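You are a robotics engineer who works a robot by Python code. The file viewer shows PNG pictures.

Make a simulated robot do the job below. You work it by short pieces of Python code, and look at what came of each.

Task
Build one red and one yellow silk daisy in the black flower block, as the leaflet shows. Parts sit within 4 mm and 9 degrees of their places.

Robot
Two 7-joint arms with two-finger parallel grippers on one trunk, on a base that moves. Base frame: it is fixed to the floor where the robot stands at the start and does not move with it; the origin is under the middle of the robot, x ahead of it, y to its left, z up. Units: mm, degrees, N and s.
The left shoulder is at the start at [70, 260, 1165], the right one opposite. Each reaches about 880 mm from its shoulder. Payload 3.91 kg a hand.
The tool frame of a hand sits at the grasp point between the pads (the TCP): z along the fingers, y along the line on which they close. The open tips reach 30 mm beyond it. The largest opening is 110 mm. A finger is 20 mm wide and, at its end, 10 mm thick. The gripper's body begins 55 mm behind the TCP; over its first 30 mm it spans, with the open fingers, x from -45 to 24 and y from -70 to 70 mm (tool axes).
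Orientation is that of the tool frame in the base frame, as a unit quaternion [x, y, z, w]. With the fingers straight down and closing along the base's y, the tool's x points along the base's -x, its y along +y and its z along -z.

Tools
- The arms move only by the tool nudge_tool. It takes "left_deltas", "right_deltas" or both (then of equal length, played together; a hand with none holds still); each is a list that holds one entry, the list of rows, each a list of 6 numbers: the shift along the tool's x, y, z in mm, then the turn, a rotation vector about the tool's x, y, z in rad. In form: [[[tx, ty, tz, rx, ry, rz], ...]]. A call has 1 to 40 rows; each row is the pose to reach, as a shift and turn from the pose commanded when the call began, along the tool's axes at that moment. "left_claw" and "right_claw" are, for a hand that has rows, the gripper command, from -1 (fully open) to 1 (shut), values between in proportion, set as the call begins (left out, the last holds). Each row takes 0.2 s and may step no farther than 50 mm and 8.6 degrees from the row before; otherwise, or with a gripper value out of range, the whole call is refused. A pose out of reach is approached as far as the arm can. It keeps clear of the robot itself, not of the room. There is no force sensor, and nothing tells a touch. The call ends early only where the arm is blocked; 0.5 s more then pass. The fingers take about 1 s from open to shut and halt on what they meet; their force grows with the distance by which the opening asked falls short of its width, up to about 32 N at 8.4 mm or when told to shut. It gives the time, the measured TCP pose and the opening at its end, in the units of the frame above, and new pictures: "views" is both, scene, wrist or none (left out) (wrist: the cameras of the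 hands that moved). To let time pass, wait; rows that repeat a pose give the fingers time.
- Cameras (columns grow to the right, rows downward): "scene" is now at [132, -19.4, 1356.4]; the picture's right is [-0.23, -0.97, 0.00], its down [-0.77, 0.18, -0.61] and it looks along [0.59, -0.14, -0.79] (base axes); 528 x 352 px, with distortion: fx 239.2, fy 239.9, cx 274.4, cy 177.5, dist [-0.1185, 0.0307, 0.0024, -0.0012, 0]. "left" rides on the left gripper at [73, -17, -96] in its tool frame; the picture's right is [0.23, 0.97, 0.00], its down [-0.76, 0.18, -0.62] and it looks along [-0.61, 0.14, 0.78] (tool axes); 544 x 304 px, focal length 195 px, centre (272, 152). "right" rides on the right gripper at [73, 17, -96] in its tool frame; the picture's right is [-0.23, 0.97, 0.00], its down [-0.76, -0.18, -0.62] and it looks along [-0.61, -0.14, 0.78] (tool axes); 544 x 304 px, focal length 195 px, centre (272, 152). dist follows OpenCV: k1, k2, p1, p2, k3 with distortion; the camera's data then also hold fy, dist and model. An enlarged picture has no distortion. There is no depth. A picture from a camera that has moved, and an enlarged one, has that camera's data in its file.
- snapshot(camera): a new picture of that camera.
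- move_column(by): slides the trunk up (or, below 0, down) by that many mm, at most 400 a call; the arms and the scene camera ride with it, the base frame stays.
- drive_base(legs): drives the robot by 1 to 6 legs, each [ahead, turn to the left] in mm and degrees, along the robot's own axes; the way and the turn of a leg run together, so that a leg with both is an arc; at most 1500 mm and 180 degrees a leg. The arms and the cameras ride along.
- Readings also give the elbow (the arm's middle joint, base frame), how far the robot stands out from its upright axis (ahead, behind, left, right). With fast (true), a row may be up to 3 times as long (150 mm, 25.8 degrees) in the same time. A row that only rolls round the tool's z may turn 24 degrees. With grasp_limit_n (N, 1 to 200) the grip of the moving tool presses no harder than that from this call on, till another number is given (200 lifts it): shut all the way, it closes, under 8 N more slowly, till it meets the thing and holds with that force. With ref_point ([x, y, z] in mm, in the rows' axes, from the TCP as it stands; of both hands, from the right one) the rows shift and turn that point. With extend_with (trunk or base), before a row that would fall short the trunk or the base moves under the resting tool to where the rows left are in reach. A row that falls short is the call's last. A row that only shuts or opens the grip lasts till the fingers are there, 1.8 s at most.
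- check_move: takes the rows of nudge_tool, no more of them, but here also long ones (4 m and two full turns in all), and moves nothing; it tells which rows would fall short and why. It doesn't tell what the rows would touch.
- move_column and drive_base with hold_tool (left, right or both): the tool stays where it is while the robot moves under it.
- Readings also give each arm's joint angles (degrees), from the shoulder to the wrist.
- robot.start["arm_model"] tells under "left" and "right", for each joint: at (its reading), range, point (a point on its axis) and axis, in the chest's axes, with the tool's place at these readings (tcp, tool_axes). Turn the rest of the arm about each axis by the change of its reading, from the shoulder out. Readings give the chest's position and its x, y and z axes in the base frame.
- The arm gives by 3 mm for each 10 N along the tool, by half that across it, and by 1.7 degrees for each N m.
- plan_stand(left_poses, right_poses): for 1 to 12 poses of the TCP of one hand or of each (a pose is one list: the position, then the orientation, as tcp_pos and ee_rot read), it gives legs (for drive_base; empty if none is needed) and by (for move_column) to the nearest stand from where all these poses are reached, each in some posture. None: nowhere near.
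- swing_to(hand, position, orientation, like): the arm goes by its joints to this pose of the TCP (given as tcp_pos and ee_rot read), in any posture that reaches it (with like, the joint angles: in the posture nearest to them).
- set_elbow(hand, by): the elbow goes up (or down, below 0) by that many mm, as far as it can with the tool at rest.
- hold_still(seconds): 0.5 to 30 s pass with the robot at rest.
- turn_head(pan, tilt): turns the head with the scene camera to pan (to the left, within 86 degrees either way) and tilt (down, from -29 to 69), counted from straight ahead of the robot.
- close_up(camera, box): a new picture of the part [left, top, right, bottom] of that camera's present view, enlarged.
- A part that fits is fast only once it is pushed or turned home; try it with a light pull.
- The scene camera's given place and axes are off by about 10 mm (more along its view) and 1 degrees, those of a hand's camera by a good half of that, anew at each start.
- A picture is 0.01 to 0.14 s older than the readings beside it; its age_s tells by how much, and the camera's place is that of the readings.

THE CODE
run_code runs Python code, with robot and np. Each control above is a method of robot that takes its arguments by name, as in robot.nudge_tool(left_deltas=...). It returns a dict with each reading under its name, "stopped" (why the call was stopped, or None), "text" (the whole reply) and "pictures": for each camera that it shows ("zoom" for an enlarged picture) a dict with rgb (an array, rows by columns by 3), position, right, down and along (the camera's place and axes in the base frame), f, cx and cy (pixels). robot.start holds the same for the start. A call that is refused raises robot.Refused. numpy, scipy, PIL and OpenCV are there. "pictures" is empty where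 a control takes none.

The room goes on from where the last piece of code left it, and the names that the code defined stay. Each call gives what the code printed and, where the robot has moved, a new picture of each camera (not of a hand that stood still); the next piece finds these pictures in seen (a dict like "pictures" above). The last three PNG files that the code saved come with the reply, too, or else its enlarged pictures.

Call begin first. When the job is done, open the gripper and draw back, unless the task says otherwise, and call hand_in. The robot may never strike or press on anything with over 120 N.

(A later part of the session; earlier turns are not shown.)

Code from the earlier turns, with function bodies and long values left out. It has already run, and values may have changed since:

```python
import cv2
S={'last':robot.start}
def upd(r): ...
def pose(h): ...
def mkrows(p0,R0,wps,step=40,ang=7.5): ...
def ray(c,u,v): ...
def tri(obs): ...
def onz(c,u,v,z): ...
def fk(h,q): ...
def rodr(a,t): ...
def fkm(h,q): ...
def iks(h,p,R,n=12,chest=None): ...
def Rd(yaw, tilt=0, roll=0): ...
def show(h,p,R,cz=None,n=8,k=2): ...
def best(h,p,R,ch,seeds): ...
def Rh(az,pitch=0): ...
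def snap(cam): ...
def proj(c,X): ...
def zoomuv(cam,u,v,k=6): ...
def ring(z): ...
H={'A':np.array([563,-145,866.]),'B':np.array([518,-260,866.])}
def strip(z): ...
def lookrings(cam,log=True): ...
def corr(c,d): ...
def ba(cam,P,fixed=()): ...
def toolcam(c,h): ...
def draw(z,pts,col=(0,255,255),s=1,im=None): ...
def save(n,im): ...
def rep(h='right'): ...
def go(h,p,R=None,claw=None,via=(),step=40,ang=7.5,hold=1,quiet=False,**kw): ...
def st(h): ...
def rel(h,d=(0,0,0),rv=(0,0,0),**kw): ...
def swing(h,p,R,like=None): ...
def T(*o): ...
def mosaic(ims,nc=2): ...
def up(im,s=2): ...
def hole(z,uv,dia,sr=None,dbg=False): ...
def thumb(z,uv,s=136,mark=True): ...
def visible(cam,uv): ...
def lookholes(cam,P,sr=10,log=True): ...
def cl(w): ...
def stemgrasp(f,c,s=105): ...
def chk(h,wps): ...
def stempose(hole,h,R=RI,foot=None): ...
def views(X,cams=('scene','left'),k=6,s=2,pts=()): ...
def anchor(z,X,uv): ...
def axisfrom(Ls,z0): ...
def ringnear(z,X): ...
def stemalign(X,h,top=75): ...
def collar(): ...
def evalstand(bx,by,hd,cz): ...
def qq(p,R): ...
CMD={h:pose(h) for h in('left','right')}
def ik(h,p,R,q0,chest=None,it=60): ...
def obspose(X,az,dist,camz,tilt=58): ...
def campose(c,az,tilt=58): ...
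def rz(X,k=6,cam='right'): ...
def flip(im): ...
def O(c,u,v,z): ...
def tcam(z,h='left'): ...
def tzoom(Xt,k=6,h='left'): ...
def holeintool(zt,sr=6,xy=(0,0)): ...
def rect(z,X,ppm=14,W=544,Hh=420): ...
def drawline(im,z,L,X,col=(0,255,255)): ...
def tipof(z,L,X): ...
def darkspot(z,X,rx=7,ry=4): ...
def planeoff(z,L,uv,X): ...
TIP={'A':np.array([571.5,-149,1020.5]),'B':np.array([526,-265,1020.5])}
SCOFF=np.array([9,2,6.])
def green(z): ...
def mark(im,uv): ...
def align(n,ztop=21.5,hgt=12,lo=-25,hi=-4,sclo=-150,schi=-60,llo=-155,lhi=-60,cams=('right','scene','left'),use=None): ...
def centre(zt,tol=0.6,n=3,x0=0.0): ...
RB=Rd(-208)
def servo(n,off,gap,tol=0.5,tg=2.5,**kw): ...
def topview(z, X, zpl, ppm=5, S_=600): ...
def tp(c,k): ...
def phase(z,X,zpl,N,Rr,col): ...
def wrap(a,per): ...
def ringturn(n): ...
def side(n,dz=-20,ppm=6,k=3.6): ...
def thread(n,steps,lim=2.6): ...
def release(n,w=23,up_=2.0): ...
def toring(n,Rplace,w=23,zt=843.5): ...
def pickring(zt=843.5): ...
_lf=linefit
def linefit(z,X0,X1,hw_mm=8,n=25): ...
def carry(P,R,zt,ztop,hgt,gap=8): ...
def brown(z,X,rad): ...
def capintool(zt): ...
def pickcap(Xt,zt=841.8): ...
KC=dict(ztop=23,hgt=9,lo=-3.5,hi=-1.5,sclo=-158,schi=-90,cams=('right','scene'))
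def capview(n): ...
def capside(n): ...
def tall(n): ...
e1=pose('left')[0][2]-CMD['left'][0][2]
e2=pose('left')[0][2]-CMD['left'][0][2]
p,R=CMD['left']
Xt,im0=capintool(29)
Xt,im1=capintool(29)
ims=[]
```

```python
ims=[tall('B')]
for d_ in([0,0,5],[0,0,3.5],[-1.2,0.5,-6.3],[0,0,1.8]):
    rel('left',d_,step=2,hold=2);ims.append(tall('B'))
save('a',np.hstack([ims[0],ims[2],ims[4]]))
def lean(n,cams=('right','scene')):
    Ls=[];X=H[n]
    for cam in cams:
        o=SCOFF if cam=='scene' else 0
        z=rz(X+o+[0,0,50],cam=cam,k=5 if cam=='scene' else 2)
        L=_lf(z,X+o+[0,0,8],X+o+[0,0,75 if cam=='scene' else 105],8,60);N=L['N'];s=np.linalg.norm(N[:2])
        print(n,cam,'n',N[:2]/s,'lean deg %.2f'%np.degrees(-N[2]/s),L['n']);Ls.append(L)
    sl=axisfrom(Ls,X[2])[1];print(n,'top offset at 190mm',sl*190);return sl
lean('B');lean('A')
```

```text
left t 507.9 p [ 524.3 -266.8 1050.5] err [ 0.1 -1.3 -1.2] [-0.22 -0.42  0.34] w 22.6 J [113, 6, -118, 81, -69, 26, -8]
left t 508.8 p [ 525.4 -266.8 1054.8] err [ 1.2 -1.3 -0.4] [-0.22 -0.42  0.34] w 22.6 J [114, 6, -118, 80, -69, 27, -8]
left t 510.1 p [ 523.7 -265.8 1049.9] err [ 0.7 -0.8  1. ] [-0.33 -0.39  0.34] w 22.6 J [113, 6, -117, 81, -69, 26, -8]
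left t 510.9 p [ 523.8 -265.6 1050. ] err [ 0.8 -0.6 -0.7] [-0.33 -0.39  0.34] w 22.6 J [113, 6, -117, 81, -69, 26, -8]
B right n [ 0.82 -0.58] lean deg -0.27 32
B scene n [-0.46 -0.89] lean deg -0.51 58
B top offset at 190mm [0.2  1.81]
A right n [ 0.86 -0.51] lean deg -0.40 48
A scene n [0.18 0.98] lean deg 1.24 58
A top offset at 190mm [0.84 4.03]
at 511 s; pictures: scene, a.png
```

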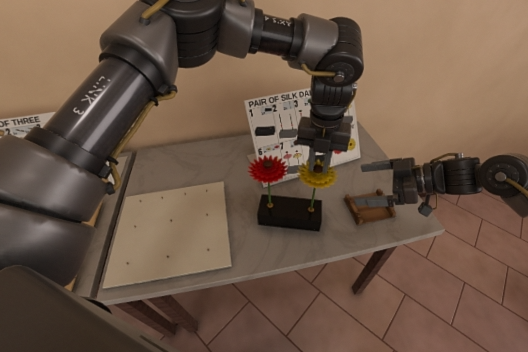

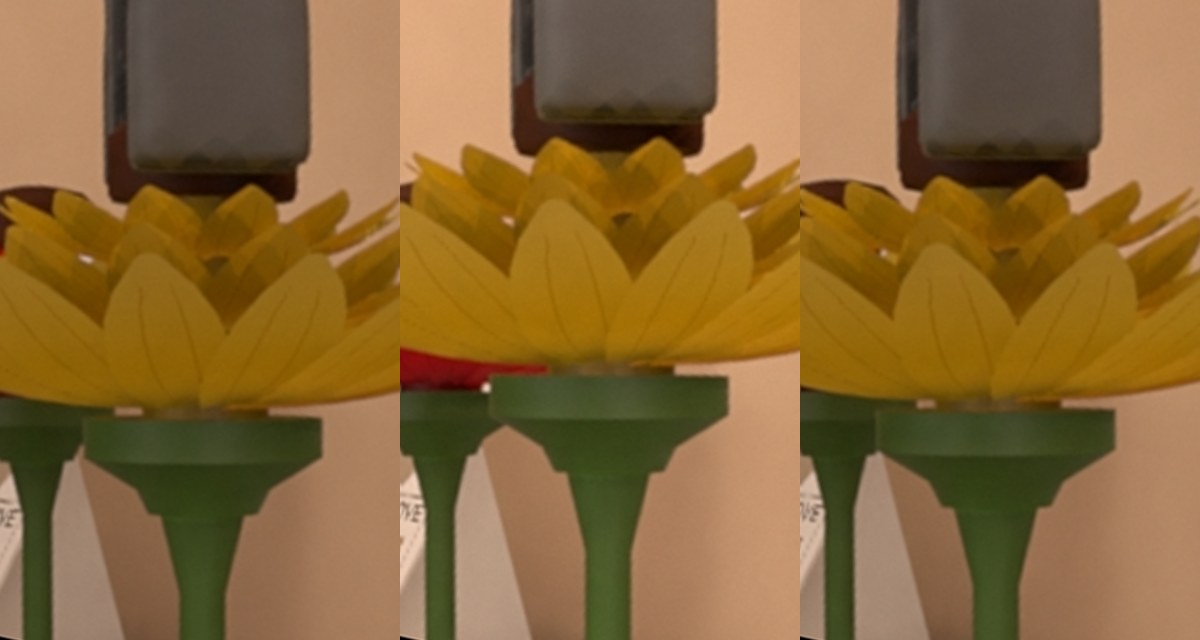

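```python
rel('left',claw=cl(31),hold=4)
rel('left',[0,0,15],step=4,hold=0)
go('left',[523,-265,1115],step=15)
def leanviews():
    res={'A':[],'B':[]};ims=[]
    for c,az in(((385,-475,930),55),((330,-330,930),25),((320,-130,930),-5)):
        go('right',*campose(c,az,58),hold=2,quiet=True)
        for n in 'AB':
            X=H[n];z=rz(X+[0,0,58],k=2.2);L=_lf(z,X+[0,0,8],X+[0,0,105],7,60)
            if L is None or L['n']<25:print(n,'bad');continue
            N=L['N'];s=np.linalg.norm(N[:2]);print(n,'n',N[:2]/s,'lean %.2f'%np.degrees(-N[2]/s),L['n']);res[n].append(L)
        ims.append(rect(rz([547,-207,940],k=1.3),[547,-207,940],ppm=2.2,W=520,Hh=520)['rgb'])
    save('a',np.hstack(ims));out={}
    for n in 'AB':
        p,sl=axisfrom(res[n],854.3);out[n]=sl;print(n,'base',p,'lean',np.degrees(sl),'cap offset',sl*190)
    return out
LE=leanviews()
```

```text
left t 512.3 p [ 522.4 -265.4 1048.4] err [-0.6 -0.4 -2.3] [-0.22 -0.42 -0.13] w 30.8 J [113, 6, -117, 81, -69, 26, -8]
left t 513.5 p [ 522.8 -264.6 1062.4] err [-0.2  0.4 -3.3] [-0.22 -0.42 -0.13] w 30.8 J [114, 6, -117, 81, -70, 27, -8]
left t 514.6 p [ 521.8 -266.4 1113.4] err [-1.2 -1.4 -1.6] [-0.22 -0.42 -0.35] w 30.8 J [120, 5, -118, 79, -72, 34, -10]
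A n [ 0.87 -0.49] lean -0.43 40
B n [ 0.83 -0.56] lean 0.75 53
A n [ 0.6 -0.8] lean -0.63 59
B n [ 0.31 -0.95] lean 0.46 40
A n [-0.09 -1.  ] lean -0.84 51
B bad
A base [ 568.93 -150.17  854.3 ] lean [0.   0.83] cap offset [0.01 2.76]
B base [ 524.23 -264.99  854.3 ] lean [ 0.74 -0.25] cap offset [ 2.44 -0.82]
at 519 s; pictures: scene, right, left, a.png
```

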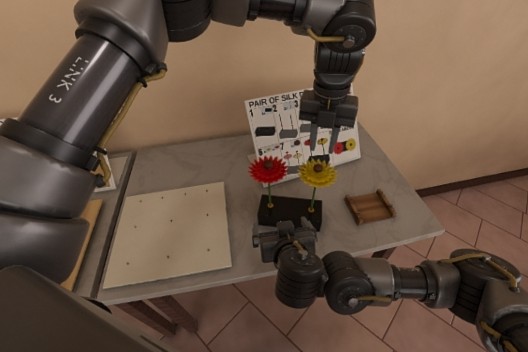

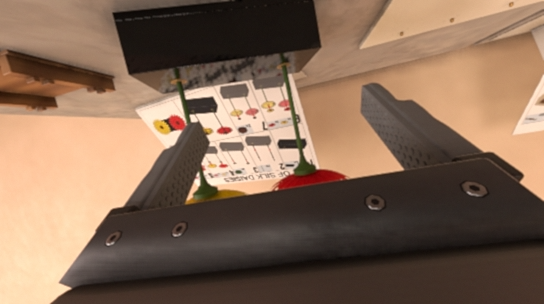

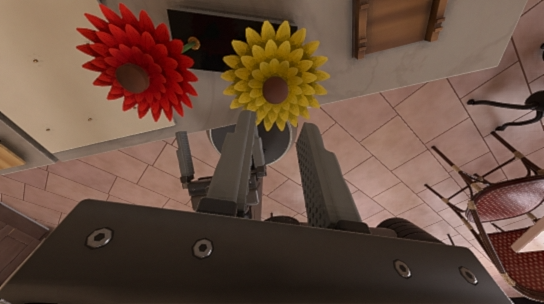

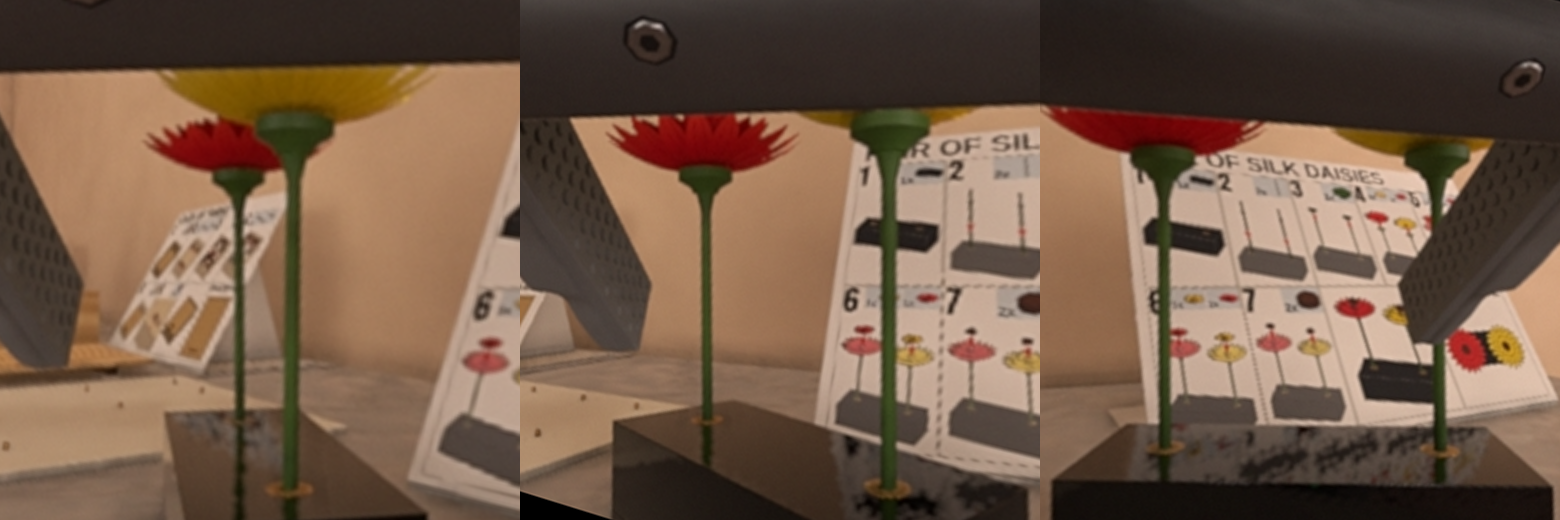

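```python
go('right',*campose((255,-200,1005),5,58),via=[campose((270,-150,940),-5,58)],hold=2)
ims=[]
for n in 'AB':
    X=TIP[n]+[0,0,-18];ims.append(rect(rz(X,k=3.6),X,ppm=6,W=720,Hh=440)['rgb'])
save('a',np.hstack(ims))
go('left',[490,-185,1150],Rd(-201.4),claw=-1,hold=4)
z=rz([547,-207,1010],cam='left',k=1.3)
tv=topview(z,[547,-207,0],1010,ppm=3.2,S_=900)
Mr=cv2.getRotationMatrix2D((450,450),21.4,1);save('b',cv2.warpAffine(tv,Mr,(900,900))[230:670])
```

```text
right t 520.8 p [ 366.7 -198.1 1011.7] err [-0.63  2.31 -0.2 ] [ 0.16 -0.2  -0.07] w 110.0 J [42, 12, -82, 135, 34, -88, 21]
left t 522.4 p [ 488.7 -185.  1150. ] err [-1.3  0.   0. ] [-0.2  -0.43 -0.16] w 109.6 J [128, 16, -115, 102, -70, 33, 8]
at 522 s; pictures: scene, right, left, a.png, b.png
```

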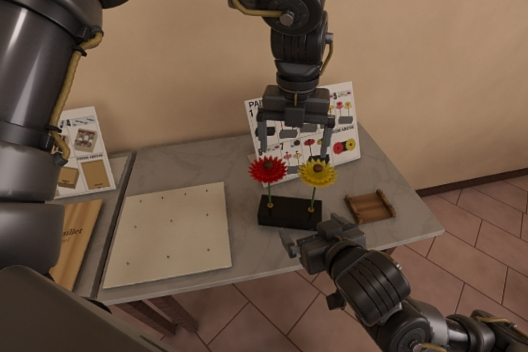

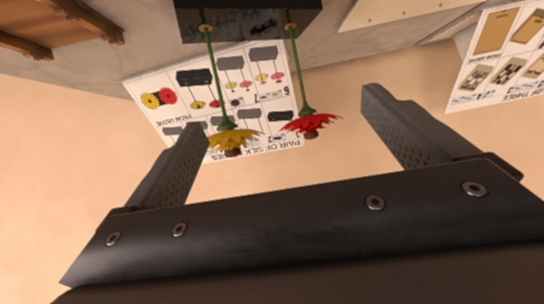

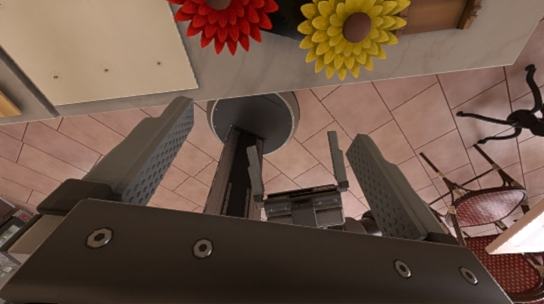

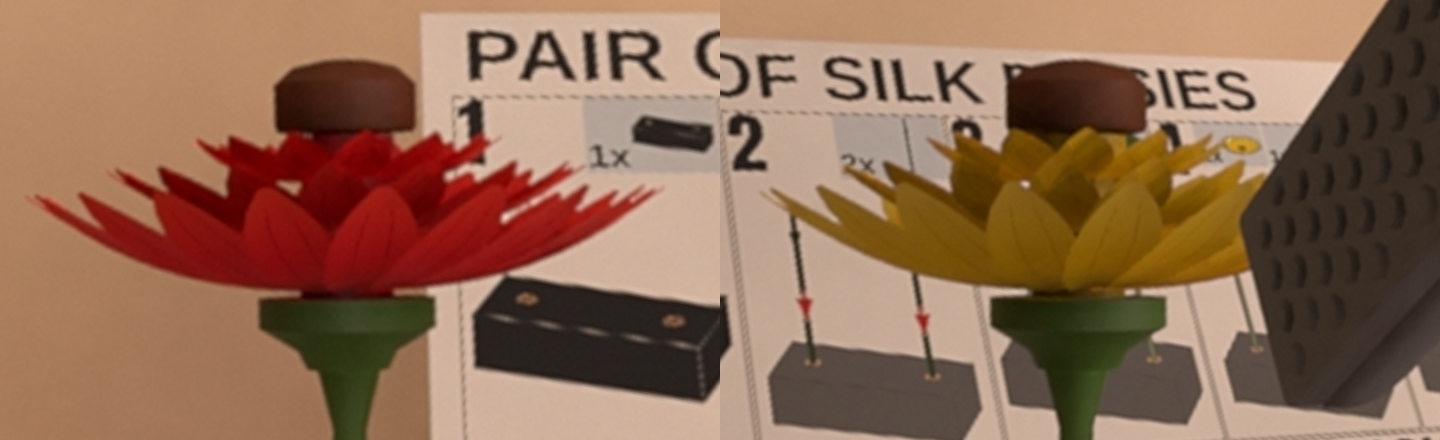

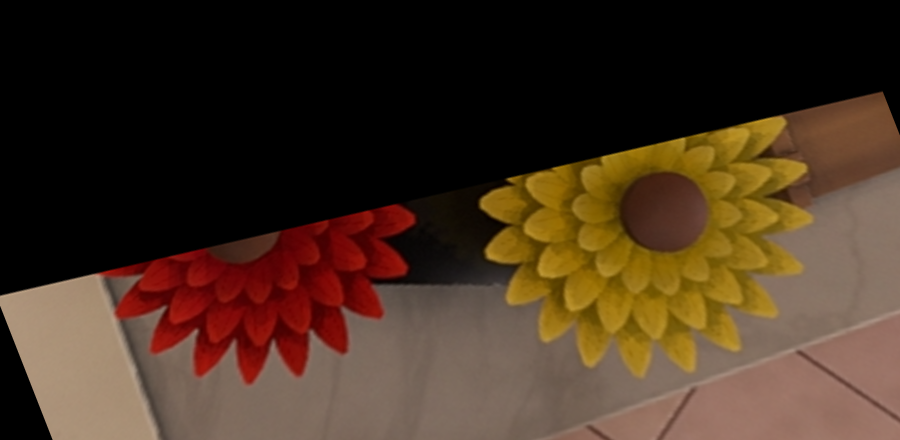

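```python
go('left',[552,-209,1150],Rd(-201.4),hold=2)
z=rz([547,-207,1010],cam='left',k=1.5)
tv=topview(z,[547,-207,0],1010,ppm=3.2,S_=900)
save('b',cv2.warpAffine(tv,Mr,(900,900))[230:670])
go('left',[610,60,1130],Rd(-190),hold=1)
go('right',[300,-430,1040],Rd(-10,58),via=[([340,-300,1030],Rd(0,58))],hold=1)
upd(robot.hold_still(seconds=3))
save('a',up(robot.close_up(camera='scene',box=[215,120,380,240])['pictures']['zoom']['rgb'],1.7))
```

```text
left t 523.6 p [ 552.2 -209.7 1148.6] err [ 0.2 -0.7 -1.4] [-0.18 -0.32 -0.28] w 109.6 J [126, 12, -121, 86, -71, 36, -6]
left t 525.7 p [ 609.4   58.3 1128.2] err [-0.6 -1.7 -1.8] [-0.25 -0.21 -0.1 ] w 109.6 J [139, 50, -132, 112, -78, 26, -11]
right t 527.7 p [ 302.3 -430.6 1040.7] err [ 2.3 -0.6  0.7] [ 0.11 -0.03  0.09] w 110.0 J [30, 23, -47, 143, 76, -100, -38]
at 531 s; pictures: scene, right, left, b.png, a.png
```

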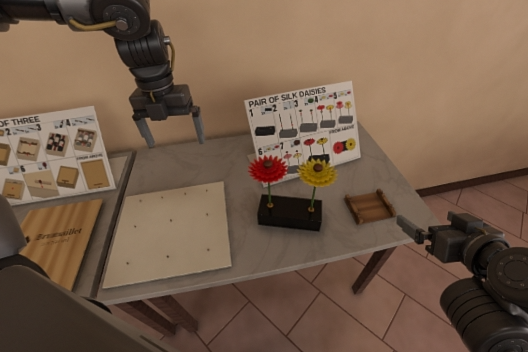

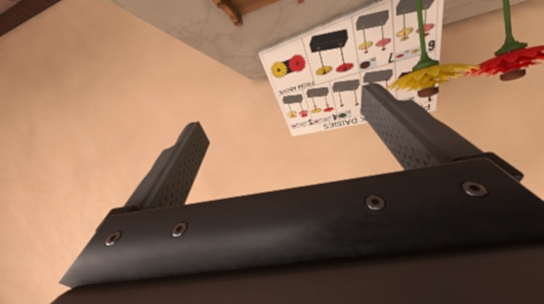

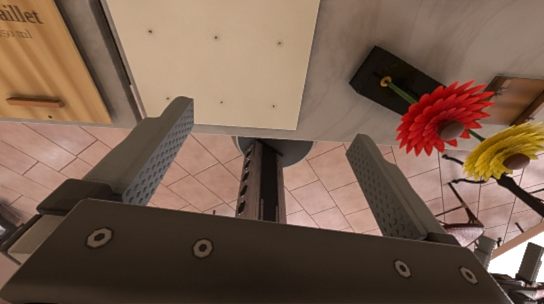

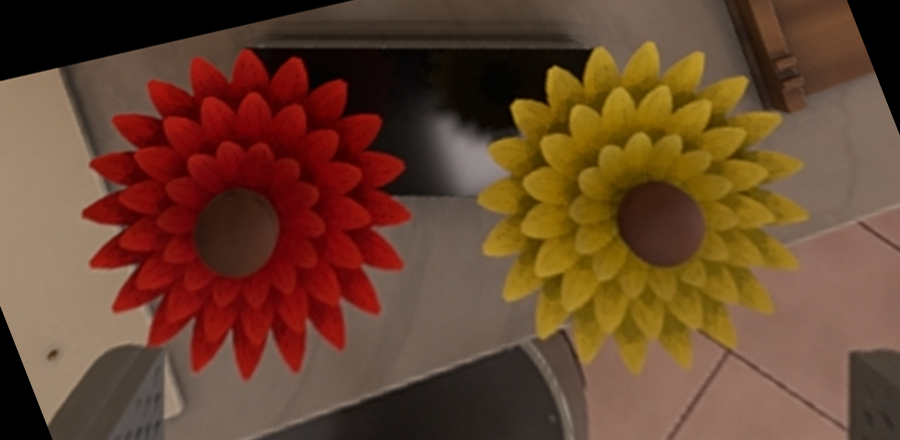

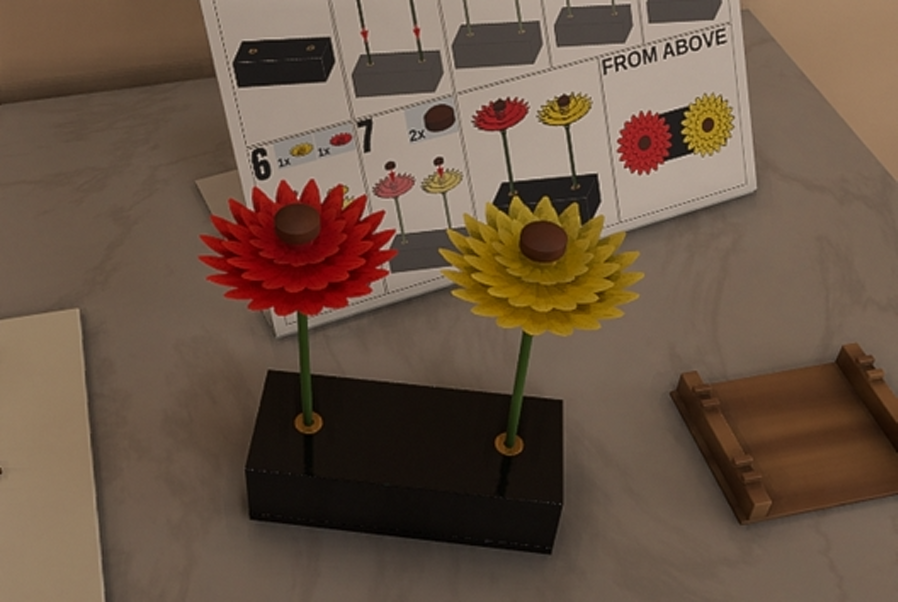

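Request:
hand_in()

```text
Handed in.
```

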